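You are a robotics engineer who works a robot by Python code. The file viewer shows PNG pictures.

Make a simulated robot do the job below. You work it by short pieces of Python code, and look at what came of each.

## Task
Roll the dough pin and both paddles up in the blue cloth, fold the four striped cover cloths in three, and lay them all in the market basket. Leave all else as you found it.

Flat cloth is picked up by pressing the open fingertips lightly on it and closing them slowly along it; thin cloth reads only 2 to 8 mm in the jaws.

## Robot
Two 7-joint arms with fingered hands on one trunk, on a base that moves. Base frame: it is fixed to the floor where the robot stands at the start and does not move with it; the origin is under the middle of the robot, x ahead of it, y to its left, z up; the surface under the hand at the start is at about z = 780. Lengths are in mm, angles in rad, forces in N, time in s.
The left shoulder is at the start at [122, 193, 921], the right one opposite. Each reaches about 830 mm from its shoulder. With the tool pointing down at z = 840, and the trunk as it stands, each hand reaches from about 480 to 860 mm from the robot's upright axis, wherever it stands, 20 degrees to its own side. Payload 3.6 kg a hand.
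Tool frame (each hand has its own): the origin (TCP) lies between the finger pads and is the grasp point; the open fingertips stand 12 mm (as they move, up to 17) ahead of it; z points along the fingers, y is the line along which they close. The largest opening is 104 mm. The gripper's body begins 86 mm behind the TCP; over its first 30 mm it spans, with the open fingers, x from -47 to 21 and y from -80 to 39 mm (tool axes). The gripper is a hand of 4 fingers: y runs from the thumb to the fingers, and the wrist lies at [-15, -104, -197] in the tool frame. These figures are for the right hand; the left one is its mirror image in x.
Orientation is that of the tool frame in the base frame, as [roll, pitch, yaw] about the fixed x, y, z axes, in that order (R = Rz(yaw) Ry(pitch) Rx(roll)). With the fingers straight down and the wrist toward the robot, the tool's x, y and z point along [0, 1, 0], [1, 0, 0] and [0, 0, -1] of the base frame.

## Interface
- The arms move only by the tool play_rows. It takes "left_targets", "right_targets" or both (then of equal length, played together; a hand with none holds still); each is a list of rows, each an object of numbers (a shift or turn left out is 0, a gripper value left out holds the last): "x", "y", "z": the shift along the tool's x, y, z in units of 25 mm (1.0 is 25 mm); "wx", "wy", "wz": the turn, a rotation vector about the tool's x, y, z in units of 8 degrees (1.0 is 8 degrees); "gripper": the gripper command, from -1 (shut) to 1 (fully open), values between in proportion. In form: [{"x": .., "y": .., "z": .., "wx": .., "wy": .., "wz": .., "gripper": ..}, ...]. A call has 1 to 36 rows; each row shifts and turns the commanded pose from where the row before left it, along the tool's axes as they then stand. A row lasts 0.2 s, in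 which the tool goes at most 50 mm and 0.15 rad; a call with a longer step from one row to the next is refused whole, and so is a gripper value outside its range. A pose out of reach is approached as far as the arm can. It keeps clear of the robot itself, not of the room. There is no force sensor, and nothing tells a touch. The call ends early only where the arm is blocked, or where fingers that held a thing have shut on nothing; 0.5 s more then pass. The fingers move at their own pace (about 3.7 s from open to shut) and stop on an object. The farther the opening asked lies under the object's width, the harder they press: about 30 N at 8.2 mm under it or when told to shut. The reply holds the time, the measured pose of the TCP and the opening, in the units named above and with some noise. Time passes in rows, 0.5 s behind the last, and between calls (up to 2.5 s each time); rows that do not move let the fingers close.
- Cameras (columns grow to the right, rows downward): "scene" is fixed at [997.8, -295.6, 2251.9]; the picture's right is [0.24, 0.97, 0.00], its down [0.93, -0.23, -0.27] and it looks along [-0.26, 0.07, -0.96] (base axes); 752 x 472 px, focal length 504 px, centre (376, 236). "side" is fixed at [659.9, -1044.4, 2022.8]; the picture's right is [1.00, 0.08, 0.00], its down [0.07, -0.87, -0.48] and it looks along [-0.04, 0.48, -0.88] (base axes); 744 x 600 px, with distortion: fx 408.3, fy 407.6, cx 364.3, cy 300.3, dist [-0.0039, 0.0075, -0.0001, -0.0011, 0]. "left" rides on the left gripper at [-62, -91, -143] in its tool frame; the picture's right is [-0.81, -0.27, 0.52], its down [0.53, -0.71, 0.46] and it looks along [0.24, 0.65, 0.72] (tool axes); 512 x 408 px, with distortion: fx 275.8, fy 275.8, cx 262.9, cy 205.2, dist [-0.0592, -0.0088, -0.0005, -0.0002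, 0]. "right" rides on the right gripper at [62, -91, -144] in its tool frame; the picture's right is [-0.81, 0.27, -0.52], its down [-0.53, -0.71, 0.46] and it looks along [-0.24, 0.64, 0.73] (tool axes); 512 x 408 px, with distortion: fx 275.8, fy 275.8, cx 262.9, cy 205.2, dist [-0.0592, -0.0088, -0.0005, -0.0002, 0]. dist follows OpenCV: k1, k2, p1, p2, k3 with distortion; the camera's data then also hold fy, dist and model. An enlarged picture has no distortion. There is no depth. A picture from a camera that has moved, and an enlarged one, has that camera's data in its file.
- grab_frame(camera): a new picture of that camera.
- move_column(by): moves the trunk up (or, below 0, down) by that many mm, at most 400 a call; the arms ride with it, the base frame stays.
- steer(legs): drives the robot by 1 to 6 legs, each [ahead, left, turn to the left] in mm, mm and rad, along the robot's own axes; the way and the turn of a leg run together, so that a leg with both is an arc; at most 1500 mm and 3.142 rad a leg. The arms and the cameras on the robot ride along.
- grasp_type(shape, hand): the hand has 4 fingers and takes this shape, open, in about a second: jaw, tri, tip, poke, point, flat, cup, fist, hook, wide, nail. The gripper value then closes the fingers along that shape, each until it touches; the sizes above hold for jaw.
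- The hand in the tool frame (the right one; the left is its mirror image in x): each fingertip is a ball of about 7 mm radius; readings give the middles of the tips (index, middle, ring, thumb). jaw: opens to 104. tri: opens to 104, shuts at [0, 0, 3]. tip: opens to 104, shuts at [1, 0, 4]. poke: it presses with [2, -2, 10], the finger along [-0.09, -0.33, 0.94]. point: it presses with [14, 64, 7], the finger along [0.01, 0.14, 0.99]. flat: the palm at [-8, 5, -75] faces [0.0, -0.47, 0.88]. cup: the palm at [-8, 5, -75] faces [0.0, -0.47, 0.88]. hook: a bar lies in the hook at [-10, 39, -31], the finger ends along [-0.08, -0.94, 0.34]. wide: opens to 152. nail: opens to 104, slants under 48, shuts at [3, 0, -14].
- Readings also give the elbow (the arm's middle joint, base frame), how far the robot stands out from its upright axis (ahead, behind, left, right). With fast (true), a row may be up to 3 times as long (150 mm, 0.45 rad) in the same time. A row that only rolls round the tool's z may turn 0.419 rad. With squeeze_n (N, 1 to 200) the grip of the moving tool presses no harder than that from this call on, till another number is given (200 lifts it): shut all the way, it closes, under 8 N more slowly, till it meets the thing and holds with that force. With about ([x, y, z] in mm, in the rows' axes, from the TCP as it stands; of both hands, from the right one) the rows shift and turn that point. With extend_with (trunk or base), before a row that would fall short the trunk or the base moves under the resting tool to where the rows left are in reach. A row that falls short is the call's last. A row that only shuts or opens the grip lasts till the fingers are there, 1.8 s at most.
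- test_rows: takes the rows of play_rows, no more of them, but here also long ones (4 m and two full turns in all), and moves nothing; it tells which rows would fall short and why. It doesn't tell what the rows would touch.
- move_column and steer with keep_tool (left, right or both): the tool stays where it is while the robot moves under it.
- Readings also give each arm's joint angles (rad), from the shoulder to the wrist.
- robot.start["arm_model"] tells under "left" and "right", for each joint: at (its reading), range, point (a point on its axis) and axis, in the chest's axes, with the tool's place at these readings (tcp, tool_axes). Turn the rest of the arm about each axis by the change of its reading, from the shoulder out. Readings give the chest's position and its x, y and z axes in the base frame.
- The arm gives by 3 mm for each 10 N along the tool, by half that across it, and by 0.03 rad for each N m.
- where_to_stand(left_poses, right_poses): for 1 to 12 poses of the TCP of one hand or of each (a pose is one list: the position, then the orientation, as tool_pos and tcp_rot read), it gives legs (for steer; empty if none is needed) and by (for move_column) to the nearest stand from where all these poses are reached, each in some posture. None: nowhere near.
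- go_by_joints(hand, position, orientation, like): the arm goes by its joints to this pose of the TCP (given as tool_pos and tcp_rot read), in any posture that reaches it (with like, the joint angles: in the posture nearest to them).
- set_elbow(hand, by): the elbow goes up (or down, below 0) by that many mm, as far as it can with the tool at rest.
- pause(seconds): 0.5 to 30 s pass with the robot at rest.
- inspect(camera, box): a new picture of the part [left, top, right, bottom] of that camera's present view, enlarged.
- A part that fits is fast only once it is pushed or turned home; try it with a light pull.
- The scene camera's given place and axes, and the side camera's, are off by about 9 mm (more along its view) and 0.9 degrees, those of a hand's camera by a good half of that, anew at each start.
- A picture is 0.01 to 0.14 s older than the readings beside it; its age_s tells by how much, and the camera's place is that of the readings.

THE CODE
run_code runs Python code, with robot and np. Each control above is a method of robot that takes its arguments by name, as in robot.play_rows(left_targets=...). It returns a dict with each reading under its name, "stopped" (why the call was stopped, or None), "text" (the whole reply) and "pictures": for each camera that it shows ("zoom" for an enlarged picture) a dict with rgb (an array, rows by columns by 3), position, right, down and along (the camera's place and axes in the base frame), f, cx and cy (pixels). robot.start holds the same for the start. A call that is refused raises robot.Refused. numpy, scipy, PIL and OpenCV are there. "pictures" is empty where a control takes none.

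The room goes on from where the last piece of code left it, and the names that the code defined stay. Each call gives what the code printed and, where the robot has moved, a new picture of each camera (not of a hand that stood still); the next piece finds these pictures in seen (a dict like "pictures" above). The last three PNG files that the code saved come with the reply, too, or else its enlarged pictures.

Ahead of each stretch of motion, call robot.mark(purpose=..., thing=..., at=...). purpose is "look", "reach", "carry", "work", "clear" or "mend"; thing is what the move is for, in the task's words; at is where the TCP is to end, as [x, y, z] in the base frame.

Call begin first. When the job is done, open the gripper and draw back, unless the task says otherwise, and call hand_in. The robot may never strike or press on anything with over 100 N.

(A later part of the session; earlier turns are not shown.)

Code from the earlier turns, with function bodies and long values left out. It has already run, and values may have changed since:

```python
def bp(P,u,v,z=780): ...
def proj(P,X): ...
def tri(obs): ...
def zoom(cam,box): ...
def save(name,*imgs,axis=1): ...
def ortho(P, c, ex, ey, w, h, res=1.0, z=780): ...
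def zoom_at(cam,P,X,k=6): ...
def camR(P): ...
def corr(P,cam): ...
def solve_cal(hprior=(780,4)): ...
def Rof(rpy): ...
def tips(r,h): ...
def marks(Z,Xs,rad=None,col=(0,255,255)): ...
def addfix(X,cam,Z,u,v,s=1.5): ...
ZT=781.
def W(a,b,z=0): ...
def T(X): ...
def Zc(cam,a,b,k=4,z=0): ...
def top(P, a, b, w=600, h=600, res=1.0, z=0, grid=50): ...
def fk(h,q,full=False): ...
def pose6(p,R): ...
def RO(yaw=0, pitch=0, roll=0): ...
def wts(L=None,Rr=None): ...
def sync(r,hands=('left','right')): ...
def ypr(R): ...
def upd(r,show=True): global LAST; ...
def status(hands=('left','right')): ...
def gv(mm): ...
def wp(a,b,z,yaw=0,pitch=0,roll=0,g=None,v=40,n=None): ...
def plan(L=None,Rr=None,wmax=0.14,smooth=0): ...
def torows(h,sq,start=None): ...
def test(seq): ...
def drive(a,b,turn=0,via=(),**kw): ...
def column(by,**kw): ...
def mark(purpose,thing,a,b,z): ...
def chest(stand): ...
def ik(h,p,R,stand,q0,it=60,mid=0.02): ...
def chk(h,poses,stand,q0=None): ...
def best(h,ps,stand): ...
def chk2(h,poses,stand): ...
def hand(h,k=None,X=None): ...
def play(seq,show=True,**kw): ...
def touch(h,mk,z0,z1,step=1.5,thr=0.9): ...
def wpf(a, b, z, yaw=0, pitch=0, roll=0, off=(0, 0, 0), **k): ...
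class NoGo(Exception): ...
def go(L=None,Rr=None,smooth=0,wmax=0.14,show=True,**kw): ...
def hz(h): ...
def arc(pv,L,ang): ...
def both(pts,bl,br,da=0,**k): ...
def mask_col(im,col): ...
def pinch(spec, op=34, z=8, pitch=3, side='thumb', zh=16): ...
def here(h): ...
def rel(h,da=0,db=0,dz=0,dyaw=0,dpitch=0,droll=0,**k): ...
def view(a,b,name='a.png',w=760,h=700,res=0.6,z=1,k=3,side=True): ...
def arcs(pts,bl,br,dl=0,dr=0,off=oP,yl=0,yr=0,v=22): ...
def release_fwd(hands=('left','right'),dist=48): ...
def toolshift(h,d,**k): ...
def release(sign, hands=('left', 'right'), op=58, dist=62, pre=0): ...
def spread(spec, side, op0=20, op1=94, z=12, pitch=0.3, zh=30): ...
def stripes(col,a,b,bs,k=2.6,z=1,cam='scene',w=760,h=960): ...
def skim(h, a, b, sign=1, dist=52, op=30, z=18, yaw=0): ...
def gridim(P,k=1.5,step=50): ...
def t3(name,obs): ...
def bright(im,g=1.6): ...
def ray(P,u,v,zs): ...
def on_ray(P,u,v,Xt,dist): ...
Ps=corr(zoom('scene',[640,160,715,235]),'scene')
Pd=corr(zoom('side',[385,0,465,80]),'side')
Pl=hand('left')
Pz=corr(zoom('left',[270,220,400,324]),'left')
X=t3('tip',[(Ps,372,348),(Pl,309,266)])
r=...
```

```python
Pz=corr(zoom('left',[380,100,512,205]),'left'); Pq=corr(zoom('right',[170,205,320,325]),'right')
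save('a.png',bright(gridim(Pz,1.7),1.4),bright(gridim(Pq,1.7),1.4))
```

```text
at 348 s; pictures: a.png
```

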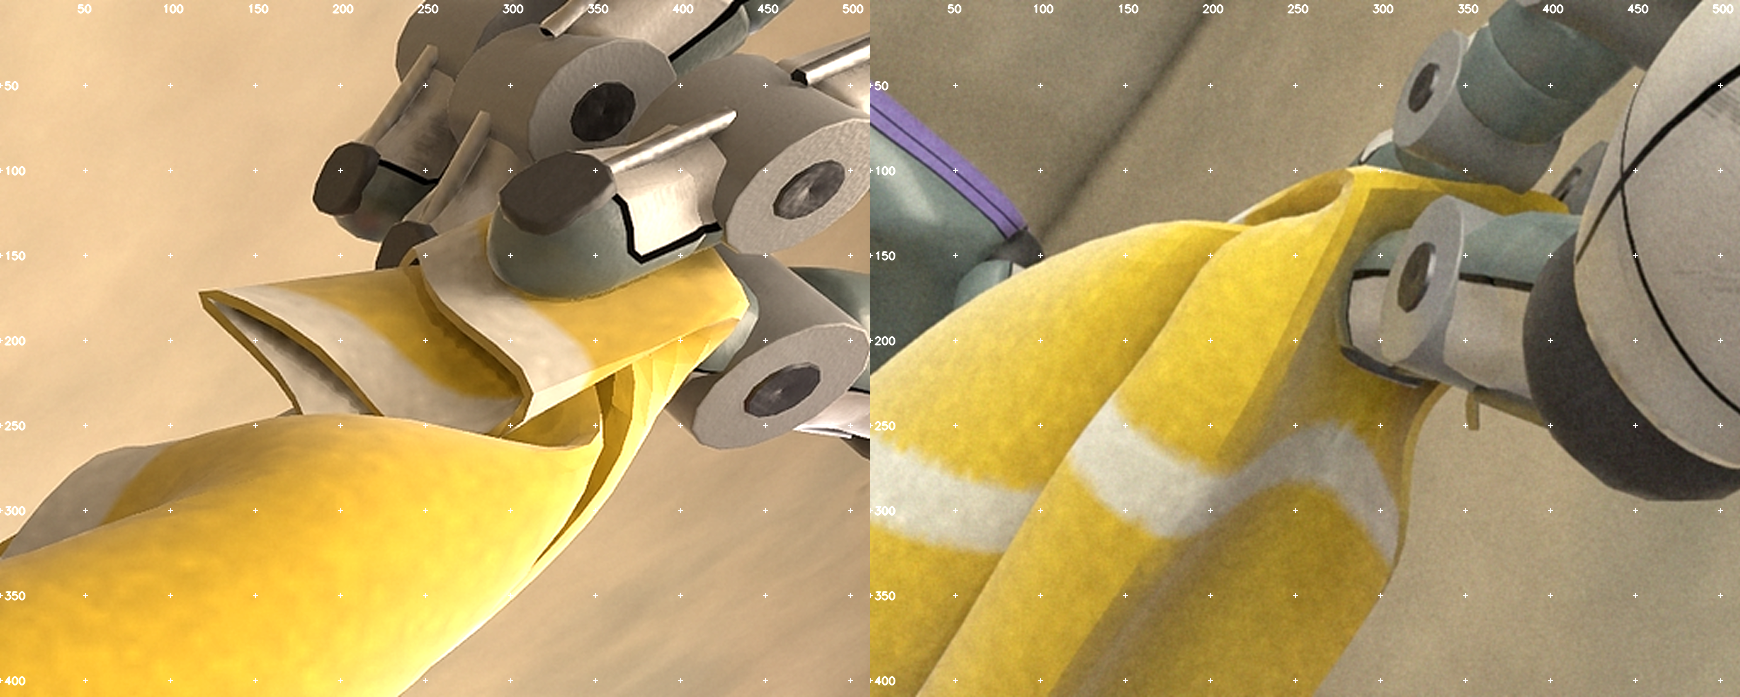

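```python
mark('work','yellow striped cloth',330,690,450)
r=go([wp(315,655,415,0,8,-66,v=18),wp(330,692,450,0,15,-48,v=18)],[wp(325,522,490,38,26,12,v=18),wp(330,515,450,0,22,25,v=18)],smooth=1)
Ps=Zc('scene',330,600,3.5,z=330); Pd=Zc('side',330,600,4,z=300)
save('a.png',bright(Ps['rgb'],1.4),bright(Pd['rgb'],1.4))
```

```text
t 350.2 axis [-288.4  587.9] turn 0.2 chest [-244.1  587.8  431.3] bow 25.0 [-435.0, 101.0]
  left [330.4 690.  450.1] ypr [ -0.1  14.8 -47.7] err [ 0.4 -2.   0.1] open 2.6 tipz [455.1 442.4 431.1 453.1] elbow [ -32. 1016.  492.] q [2.36, 0.94, -1.69, 1.67, 1.71, -0.52, 0.97]
  right [330.6 513.3 450.4] ypr [ 0.1 21.8 25.1] err [ 0.6 -1.7  0.4] open 0.0 tipz [452.6 442.7 439.3 448.1] elbow [  9. 194. 477.] q [2.21, 0.79, -1.36, 1.78, 1.09, -1.0, 1.22]
at 350 s; pictures: scene, right, left, side, a.png
```

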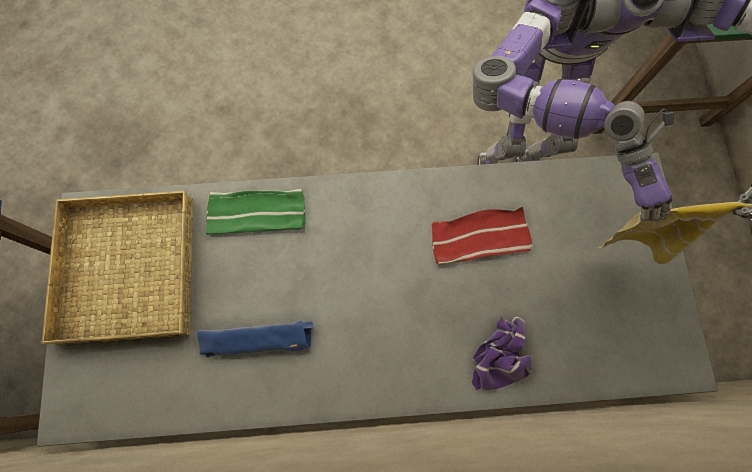

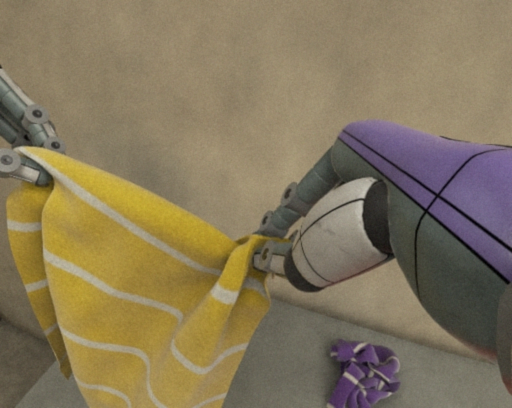

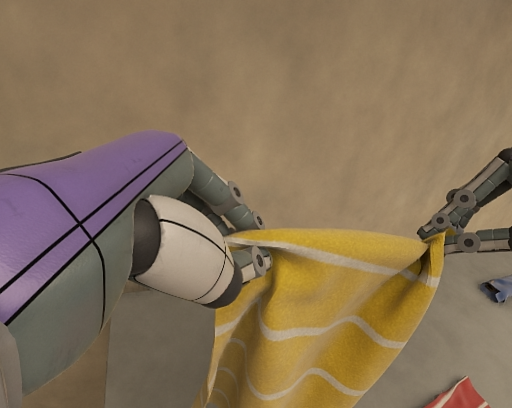

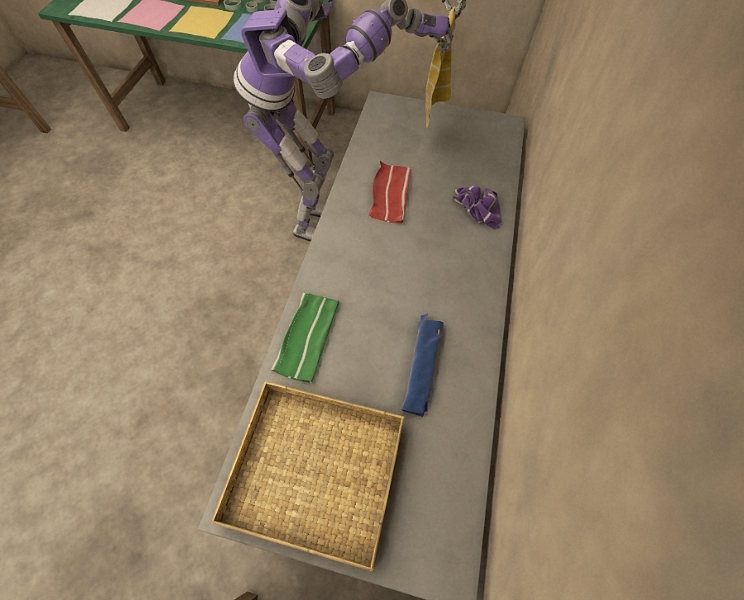

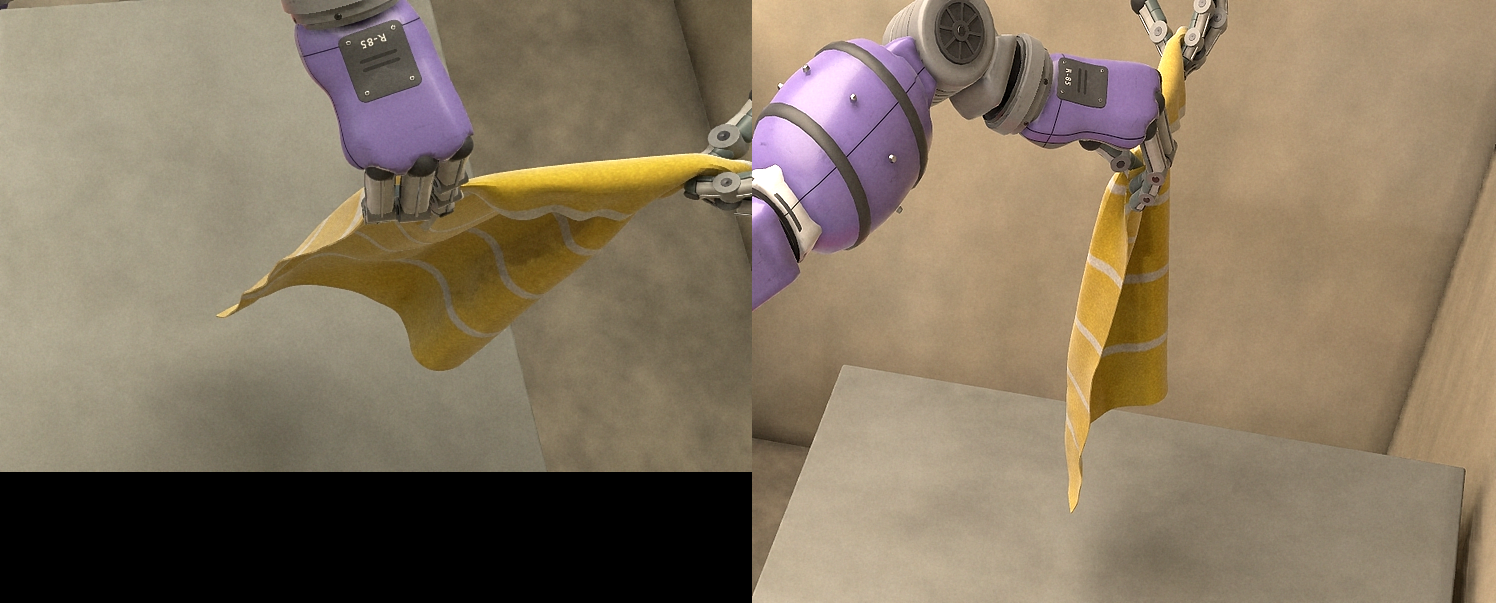

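```python
mark('work','yellow striped cloth',330,480,450)
r=go(None,[rel('right',n=2,g=0),rel('right',db=-35,v=6)],squeeze_n=3)
print(r['right_fingertips'],r['left_opening'],T(r['left_tool_pos']))
Pz=corr(zoom('left',[362,170,512,290]),'left'); Pq=corr(zoom('right',[170,205,320,325]),'right')
save('a.png',bright(gridim(Pz,1.5),1.4),bright(gridim(Pq,1.5),1.4))
```

```text
t 352.4 axis [-288.4  587.9] turn 0.2 chest [-244.   587.8  431.4] bow 25.0 [-435.0, 101.0]
  right [330.  479.1 450. ] ypr [ 0.2 21.8 25.1] err [-0.  -0.9  0. ] open 0.0 tipz [451.5 442.7 438.9 445.2] elbow [ -7. 175. 470.] q [2.19, 0.87, -1.34, 1.79, 1.15, -0.98, 1.13]
[[6.7, 9.9, 5.7], [-12.2, -0.5, 2.7], [-28.4, -0.2, -0.2], [2.9, -7.0, 4.0]] 2.6 [330.3 689.4 449.6]
at 352 s; pictures: scene, right, side, a.png
```

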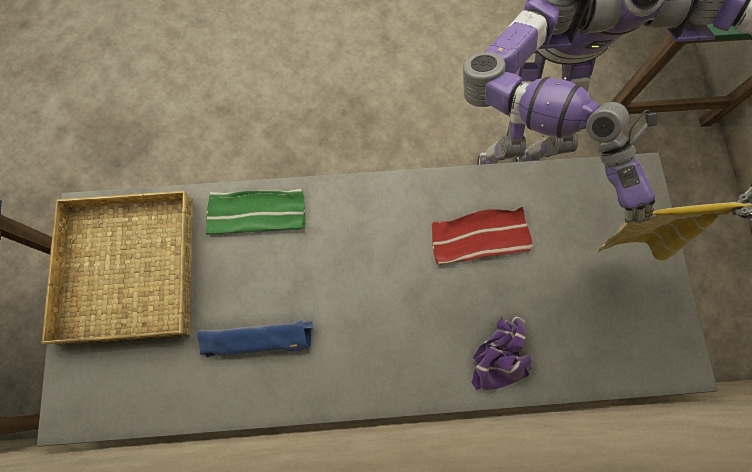

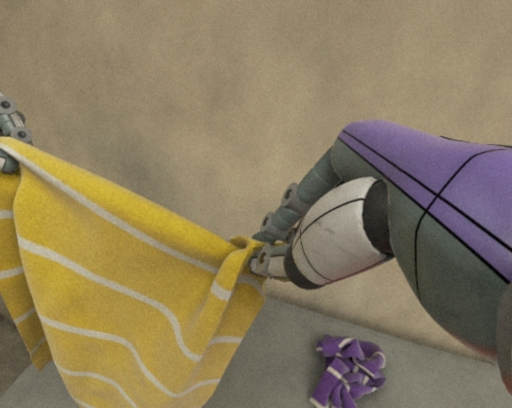

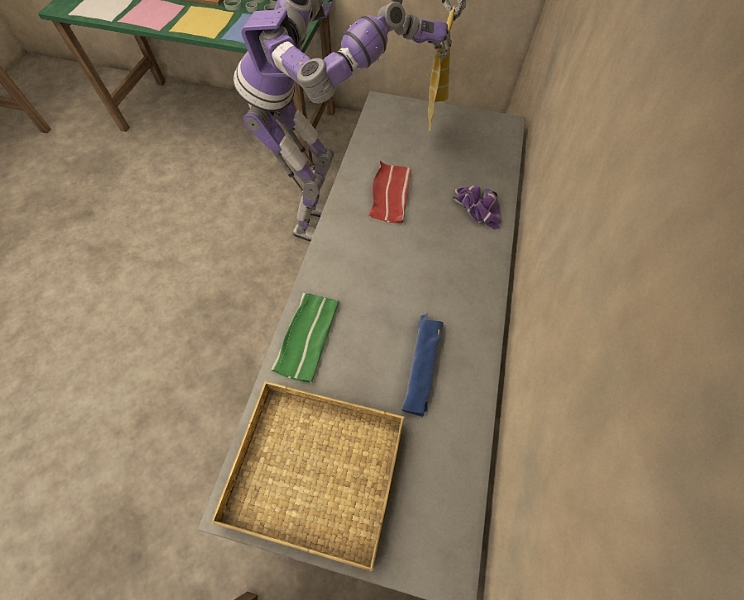

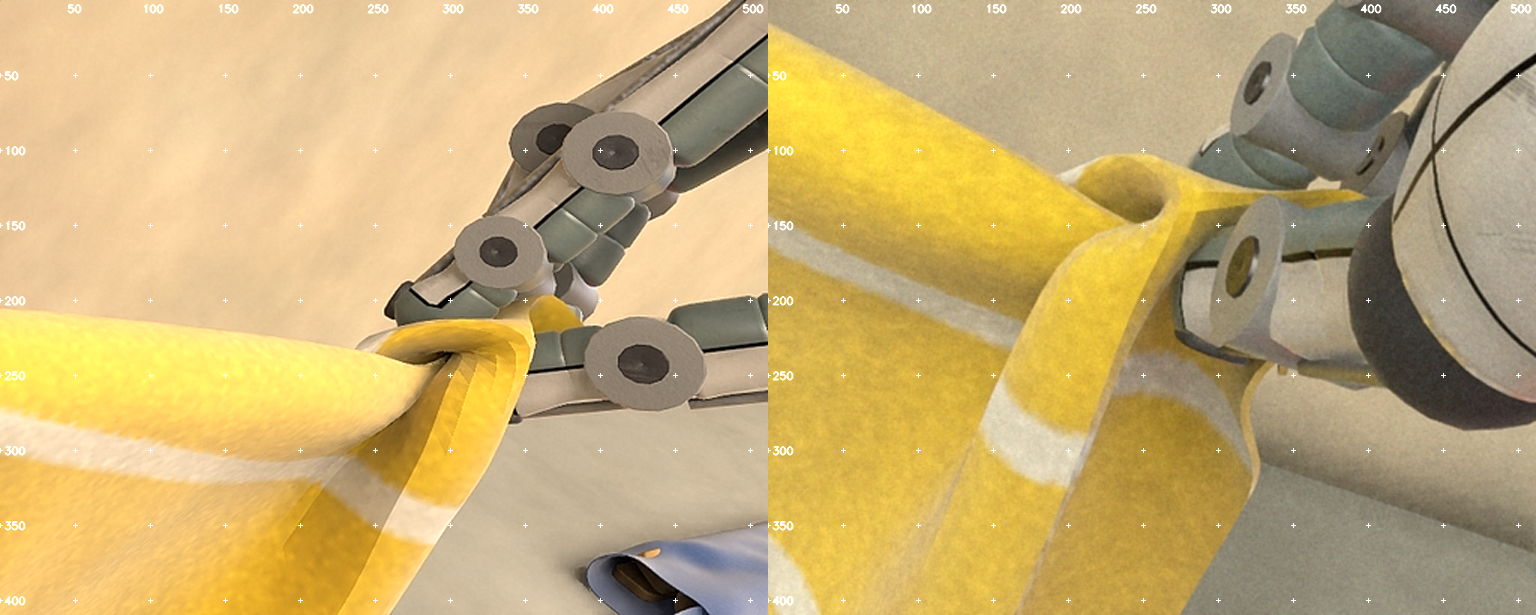

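```python
r=go(None,[rel('right',db=-30,v=6)])
print(r['right_fingertips'],r['left_opening'],T(r['left_tool_pos']))
Pz=corr(zoom('left',[362,170,512,290]),'left'); Pq=corr(zoom('right',[170,205,320,325]),'right')
save('a.png',bright(gridim(Pz,1.5),1.4),bright(gridim(Pq,1.5),1.4))
save('b.png',bright(Zc('scene',330,570,3.5,z=330)['rgb'],1.4),hz('left'))
```

```text
t 355.6 axis [-288.4  587.9] turn 0.2 chest [-244.   587.9  431.3] bow 25.0 [-435.0, 101.0]
  right [330.4 448.8 450. ] ypr [ 0.1 21.8 25.1] err [ 0.4 -1.2  0. ] open 0.0 tipz [450.2 443.1 438.9 446.4] elbow [-21. 162. 465.] q [2.17, 0.94, -1.32, 1.78, 1.21, -0.96, 1.04]
[[6.7, 7.8, 6.3], [-11.0, 0.2, 3.1], [-28.4, -0.2, -0.2], [3.4, -6.8, 2.9]] 2.6 [330.5 690.2 449.9]
at 357 s; pictures: scene, right, side, a.png, b.png
```

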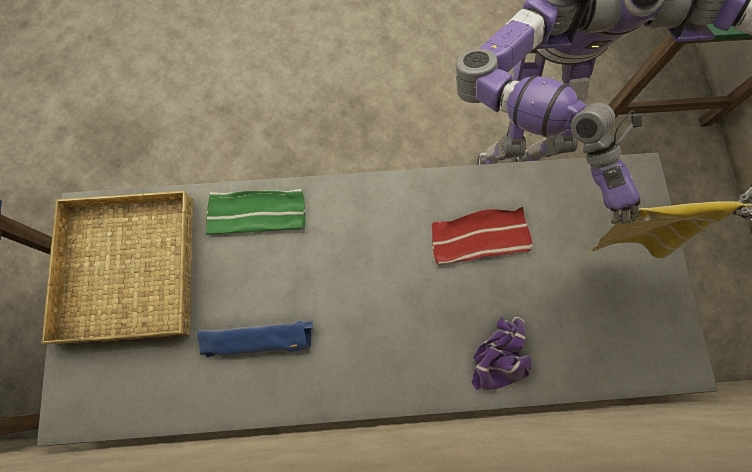

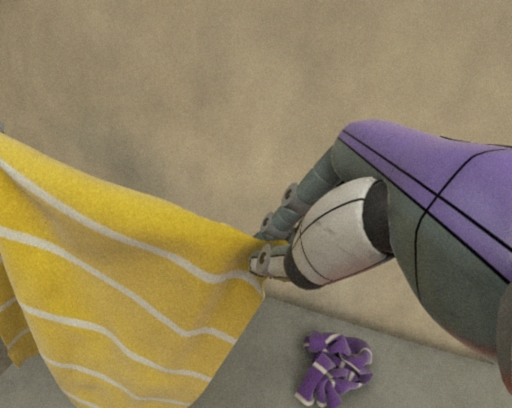

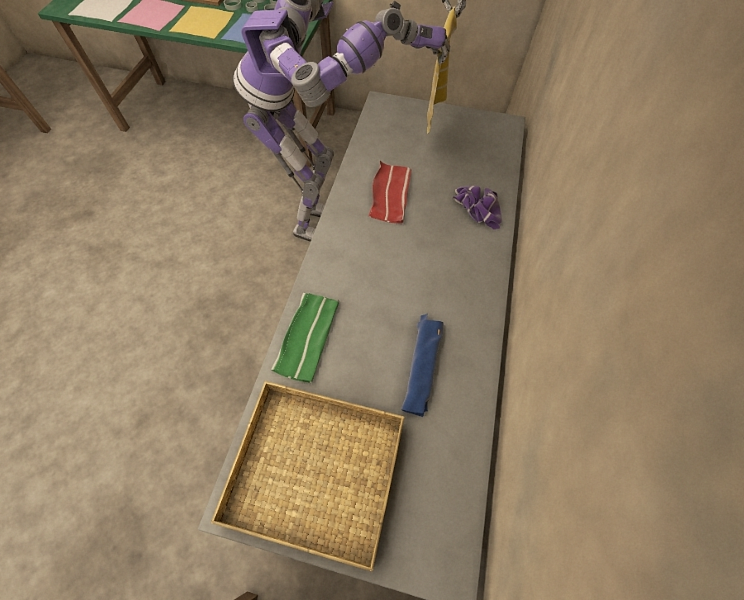

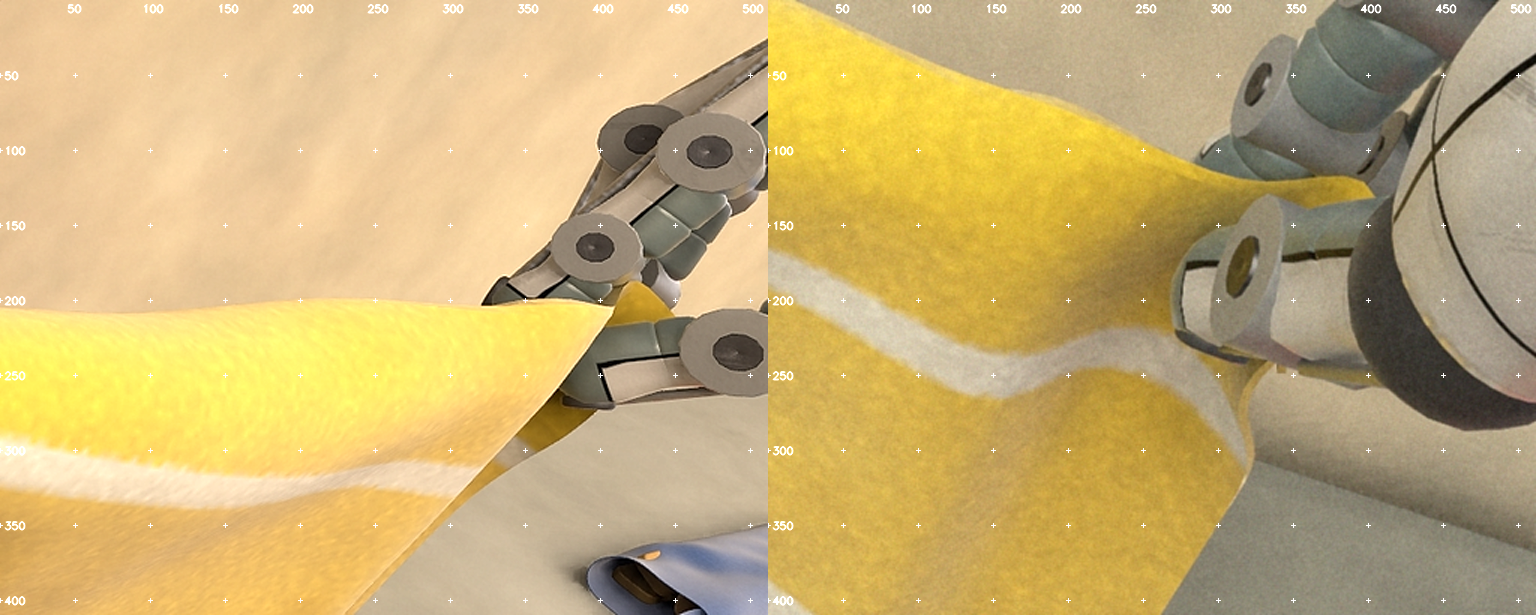

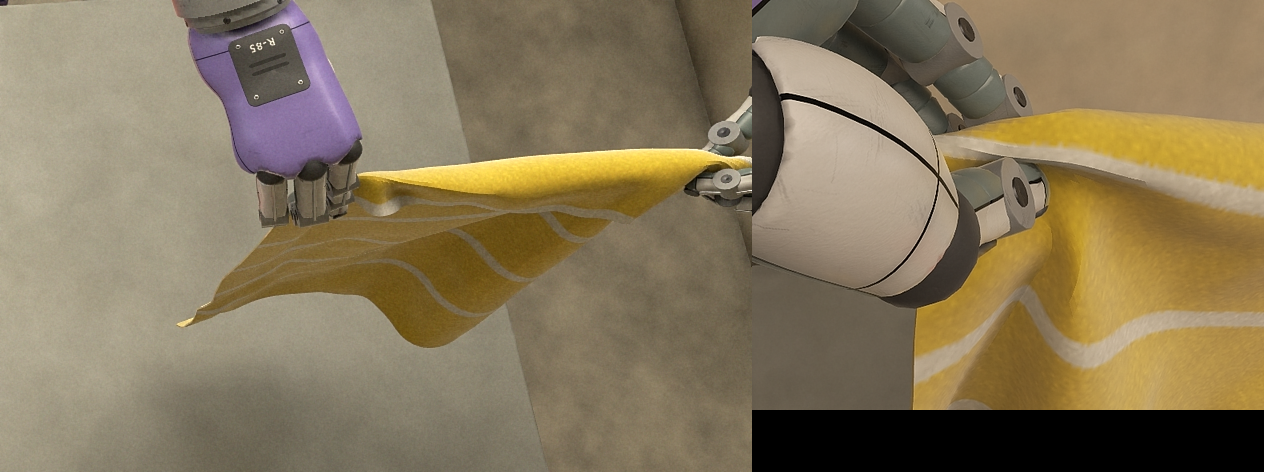

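```python
mark('work','yellow striped cloth',112,728,24)
# (a,z,pitch) of the right hand; the left holds 30 mm farther down the cloth
pts=[(420,440,32,35),(500,415,40,30),(470,372,38,24),(400,312,32,26),(300,215,22,28),(200,118,12,28),(130,55,5,22),(88,24,3,12)]
L=[];Rr=[]
for i,(a,z,p,v) in enumerate(pts):
    s=min(1,(i+1)/2); u=max(0,(i-1)/6)
    L.append(wp(a+28*u,692+37*s,z-28*(1-u)*s,0,p,-48+16*s+17*u,v=v)); Rr.append(wp(a,450+33*s,z,0,p,25-13*s-7*u,v=v))
r=go(L,Rr,smooth=2)
view(260,605,'b.png',w=700,h=900,res=0.55,k=2.6)
```

```text
t 364.0 axis [-288.4  587.9] turn 0.2 chest [-244.2  587.9  431.6] bow 24.9 [-435.0, 101.0]
  left [116.6 728.9  24.3] ypr [ -0.    3.1 -14.9] err [ 0.6 -0.1  0.3] open 2.6 tipz [21.8 19.5 17.5 25.9] elbow [-116. 1043.  293.] q [1.12, 1.09, -1.42, 2.23, 0.14, -0.94, 1.6]
  right [ 88.5 482.1  23.9] ypr [0.2 3.2 5.1] err [ 0.5 -0.9 -0.1] open 0.0 tipz [20.  19.9 21.6 19.8] elbow [-56. 170. 286.] q [1.35, 0.89, -1.74, 2.32, 0.07, -1.34, 1.72]
at 364 s; pictures: scene, right, left, side, b.png
```

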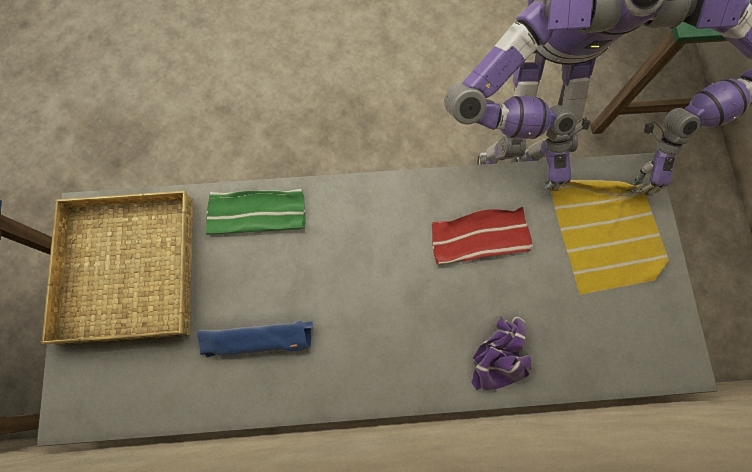

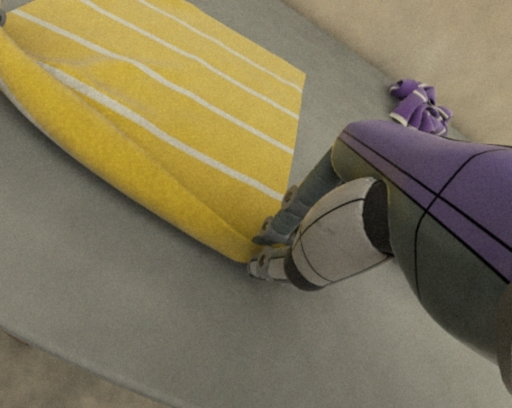

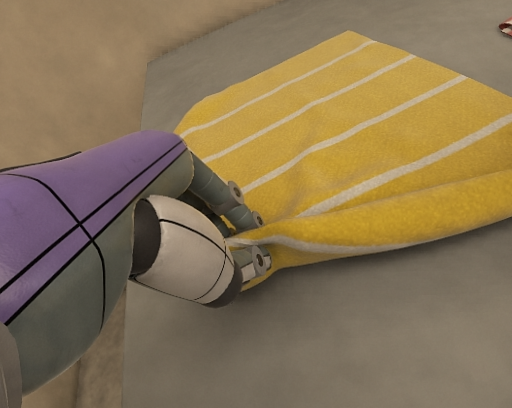

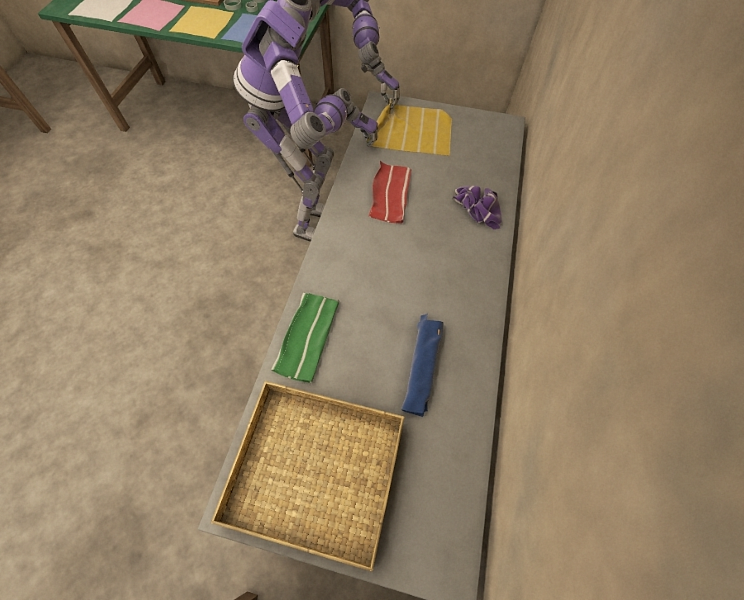

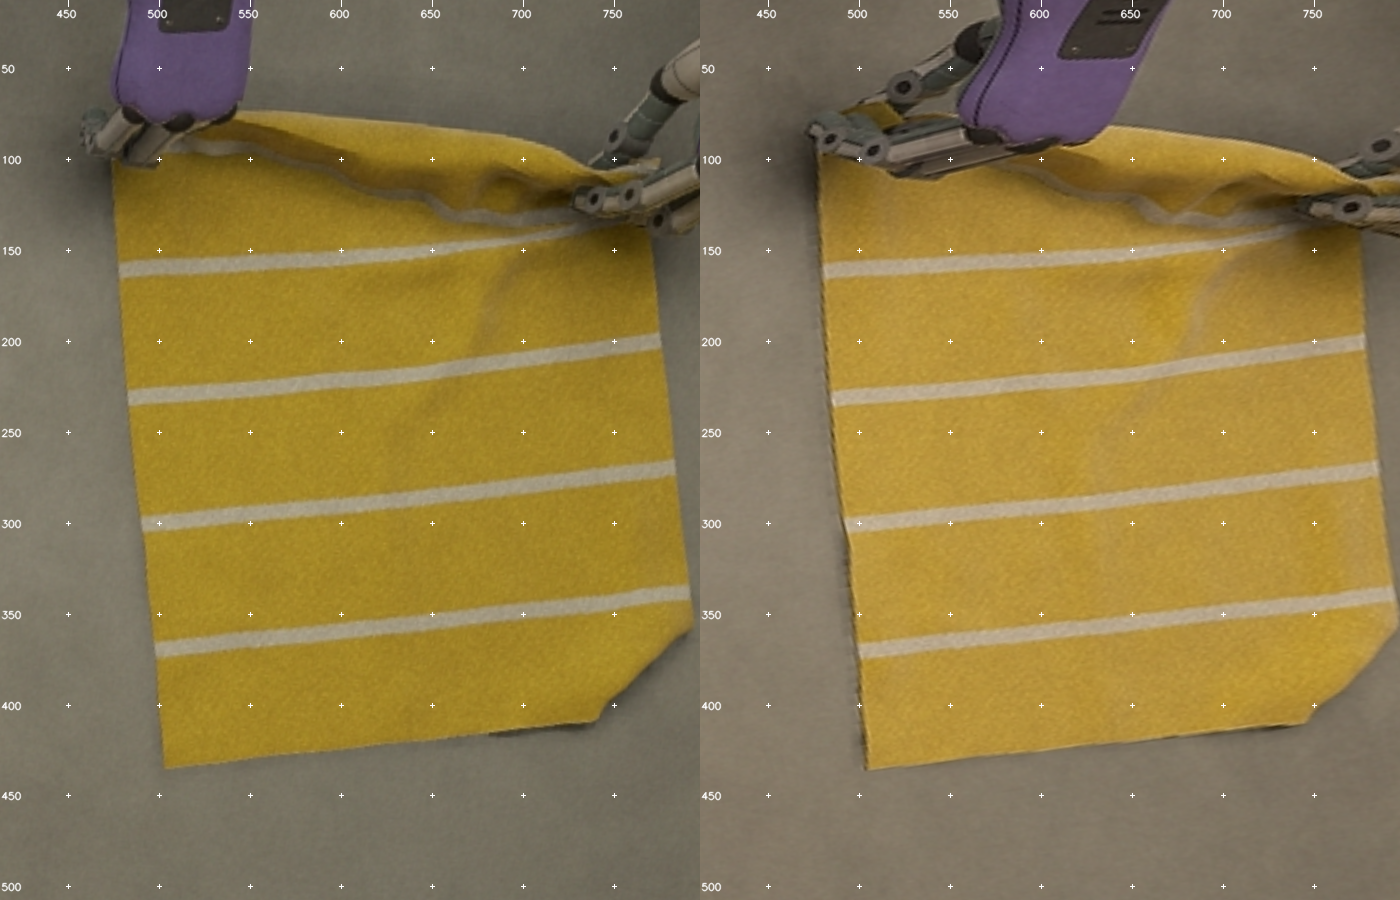

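```python
mark('work','yellow striped cloth',10,712,20)
oF=(0,25,4.3)
L=[wpf(128,727,19,3,-4,-8,off=oF,g=(6,36),n=6),wpf(146,722,14,5,-12,0,off=oF,v=10),wpf(146,722,8.6,5,-12,0,off=oF,v=4),wpf(12,708,8.8,5,-12,0,off=oF,v=12),wpf(5,708,45,5,-6,0,off=oF,v=18)]
Rr=[wpf(98,486,18,3,-4,2,off=oF,g=(6,36),n=6),wpf(106,502,14,5,-12,0,off=oF,v=10),wpf(106,502,8.6,5,-12,0,off=oF,v=4),wpf(14,494,8.8,5,-12,0,off=oF,v=12),wpf(10,494,45,5,-6,0,off=oF,v=18)]
r=go(L,Rr,squeeze_n=200)
view(230,625,'b.png',w=700,h=900,res=0.55,k=2.6)
```

```text
left hand would fall short: row 24, 25 (row 24: joint 4 at its end (1 is at the shoulder); short by 7.0 mm and 0.017 rad; the last pose is in reach with the trunk moved by 50.0 mm; with extend_with the robot looks for a place from which the rows are in reach)
right hand would fall short: row 25 (row 25: joint 4 at its end (1 is at the shoulder); short by 17.0 mm and 0.052 rad; the last pose is in reach with the trunk moved by 50.0 mm; with extend_with the robot looks for a place from which the rows are in reach)
left fingertips at the last pose, as now bent (base frame): [[514.0, 623.0, 827.0], [509.0, 641.0, 830.0], [508.0, 658.0, 833.0], [504.0, 627.0, 834.0]]
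right fingertips at the last pose, as now bent (base frame): [[478.0, 425.0, 828.0], [470.0, 408.0, 830.0], [469.0, 391.0, 833.0], [463.0, 421.0, 830.0]]
Traceback (most recent call last):
  File "code121", line 5, in <module>
    r=go(L,Rr,squeeze_n=200)
  File "code35", line 6, in go
    print(t); raise NoGo()
              ^^^^^^^^^^^^
NoGo
at 364 s; pictures: scene, side
```

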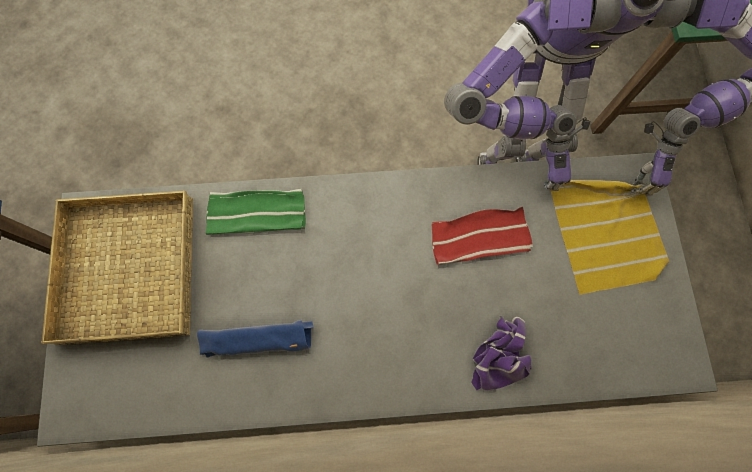

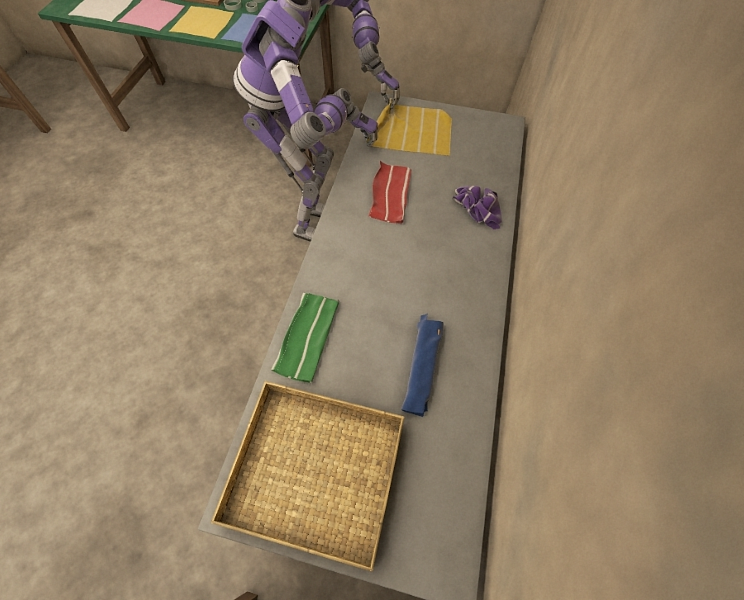

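```python
mark('work','yellow striped cloth',45,712,20)
L=L[:3]+[wpf(72,714,8.8,5,-12,0,off=oF,v=12)]
Rr=Rr[:3]+[wpf(52,497,8.8,5,-12,0,off=oF,v=12)]
r=go(L,Rr,squeeze_n=200)
view(230,625,'b.png',w=700,h=900,res=0.55,k=2.6)
```

```text
t 368.2 axis [-288.4  587.9] turn 0.2 chest [-244.5  587.8  432.4] bow 24.9 [-435.0, 101.0]
  left [ 49.5 712.2  18.2] ypr [  5.1 -11.7   0.2] err [ 1.   0.3 -0. ] open 35.7 tipz [ 9.4  9.3 13.2 20.7] elbow [ -70. 1002.  269.] q [1.22, 0.88, -1.51, 2.33, 0.39, -1.51, 1.56]
  right [ 29.1 493.9  18.6] ypr [  5.3 -11.8   0.3] err [ 0.6 -1.   0.4] open 36.5 tipz [ 9.9  9.6 13.4 20.8] elbow [-34. 188. 289.] q [1.41, 0.82, -1.77, 2.36, 0.39, -1.44, 1.61]
at 368 s; pictures: scene, right, left, side, b.png
```

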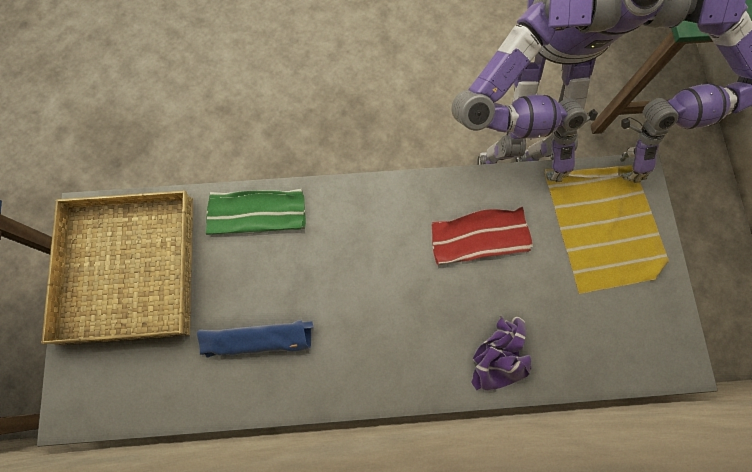

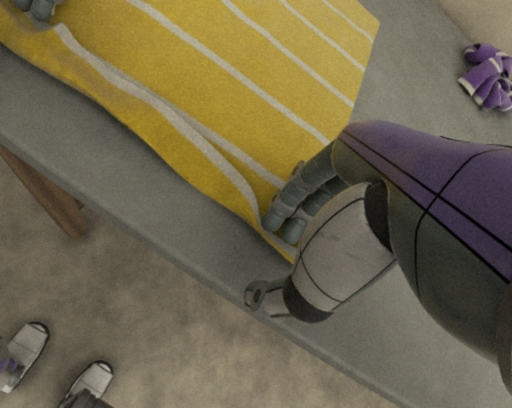

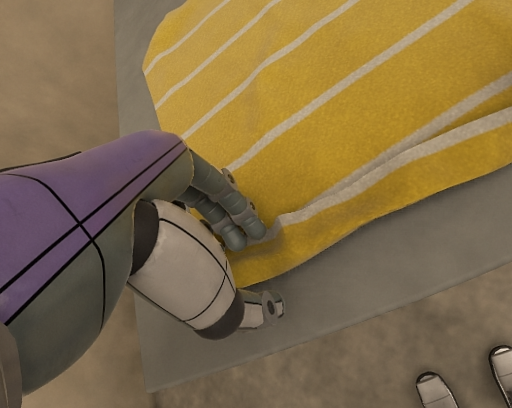

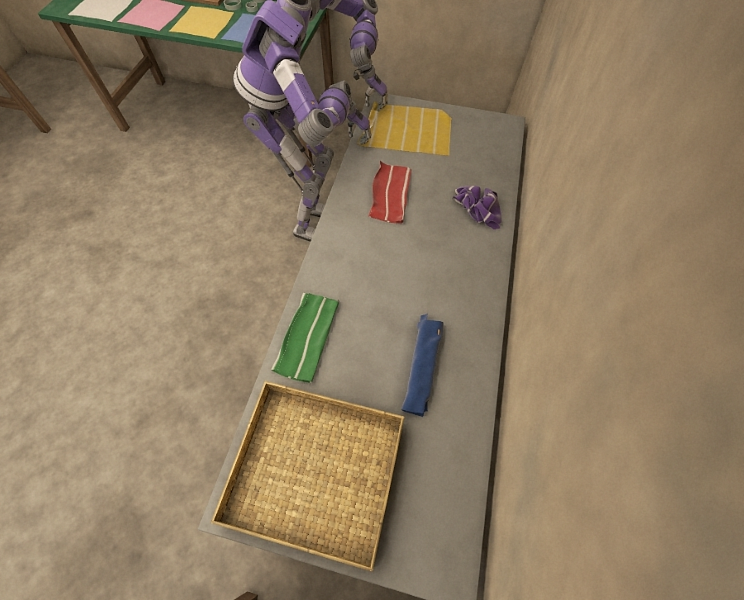

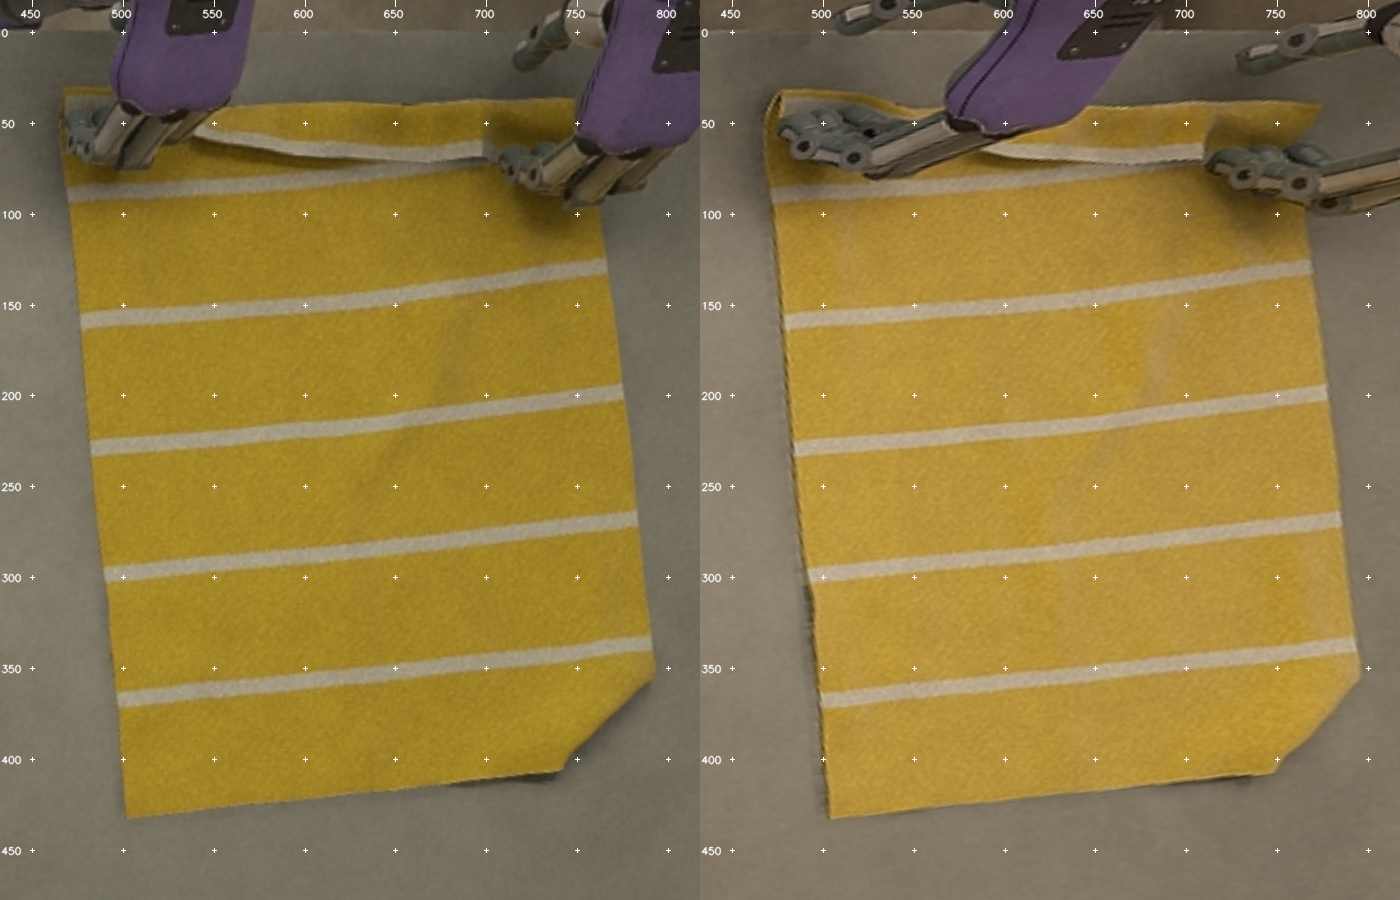

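```python
L=[wpf(4,708,9,5,-20,0,off=oF,v=11),wpf(12,708,50,5,-22,0,off=oF,v=18)]
Rr=[wpf(10,493,9,5,-20,0,off=oF,v=11),wpf(18,494,50,5,-22,0,off=oF,v=18)]
r=go(L,Rr)
view(230,625,'b.png',w=700,h=900,res=0.55,k=2.6)
```

```text
t 370.7 axis [-288.4  587.9] turn 0.2 chest [-244.   587.9  431.4] bow 25.0 [-435.0, 101.0]
  left [ -8.5 705.5  63.1] ypr [  5.3 -21.9   0.3] err [ 1.  -0.6 -0.3] open 35.7 tipz [50.2 50.2 53.8 70.1] elbow [ -63. 1004.  277.] q [1.26, 0.89, -1.44, 2.5, 0.66, -1.68, 1.61]
  right [ -3.6 491.6  63.2] ypr [  5.1 -21.9  -0.1] err [-0.1 -0.5 -0.2] open 36.5 tipz [50.5 50.4 53.8 69.9] elbow [-21. 186. 309.] q [1.51, 0.82, -1.68, 2.46, 0.73, -1.55, 1.59]
at 371 s; pictures: scene, right, left, side, b.png
```

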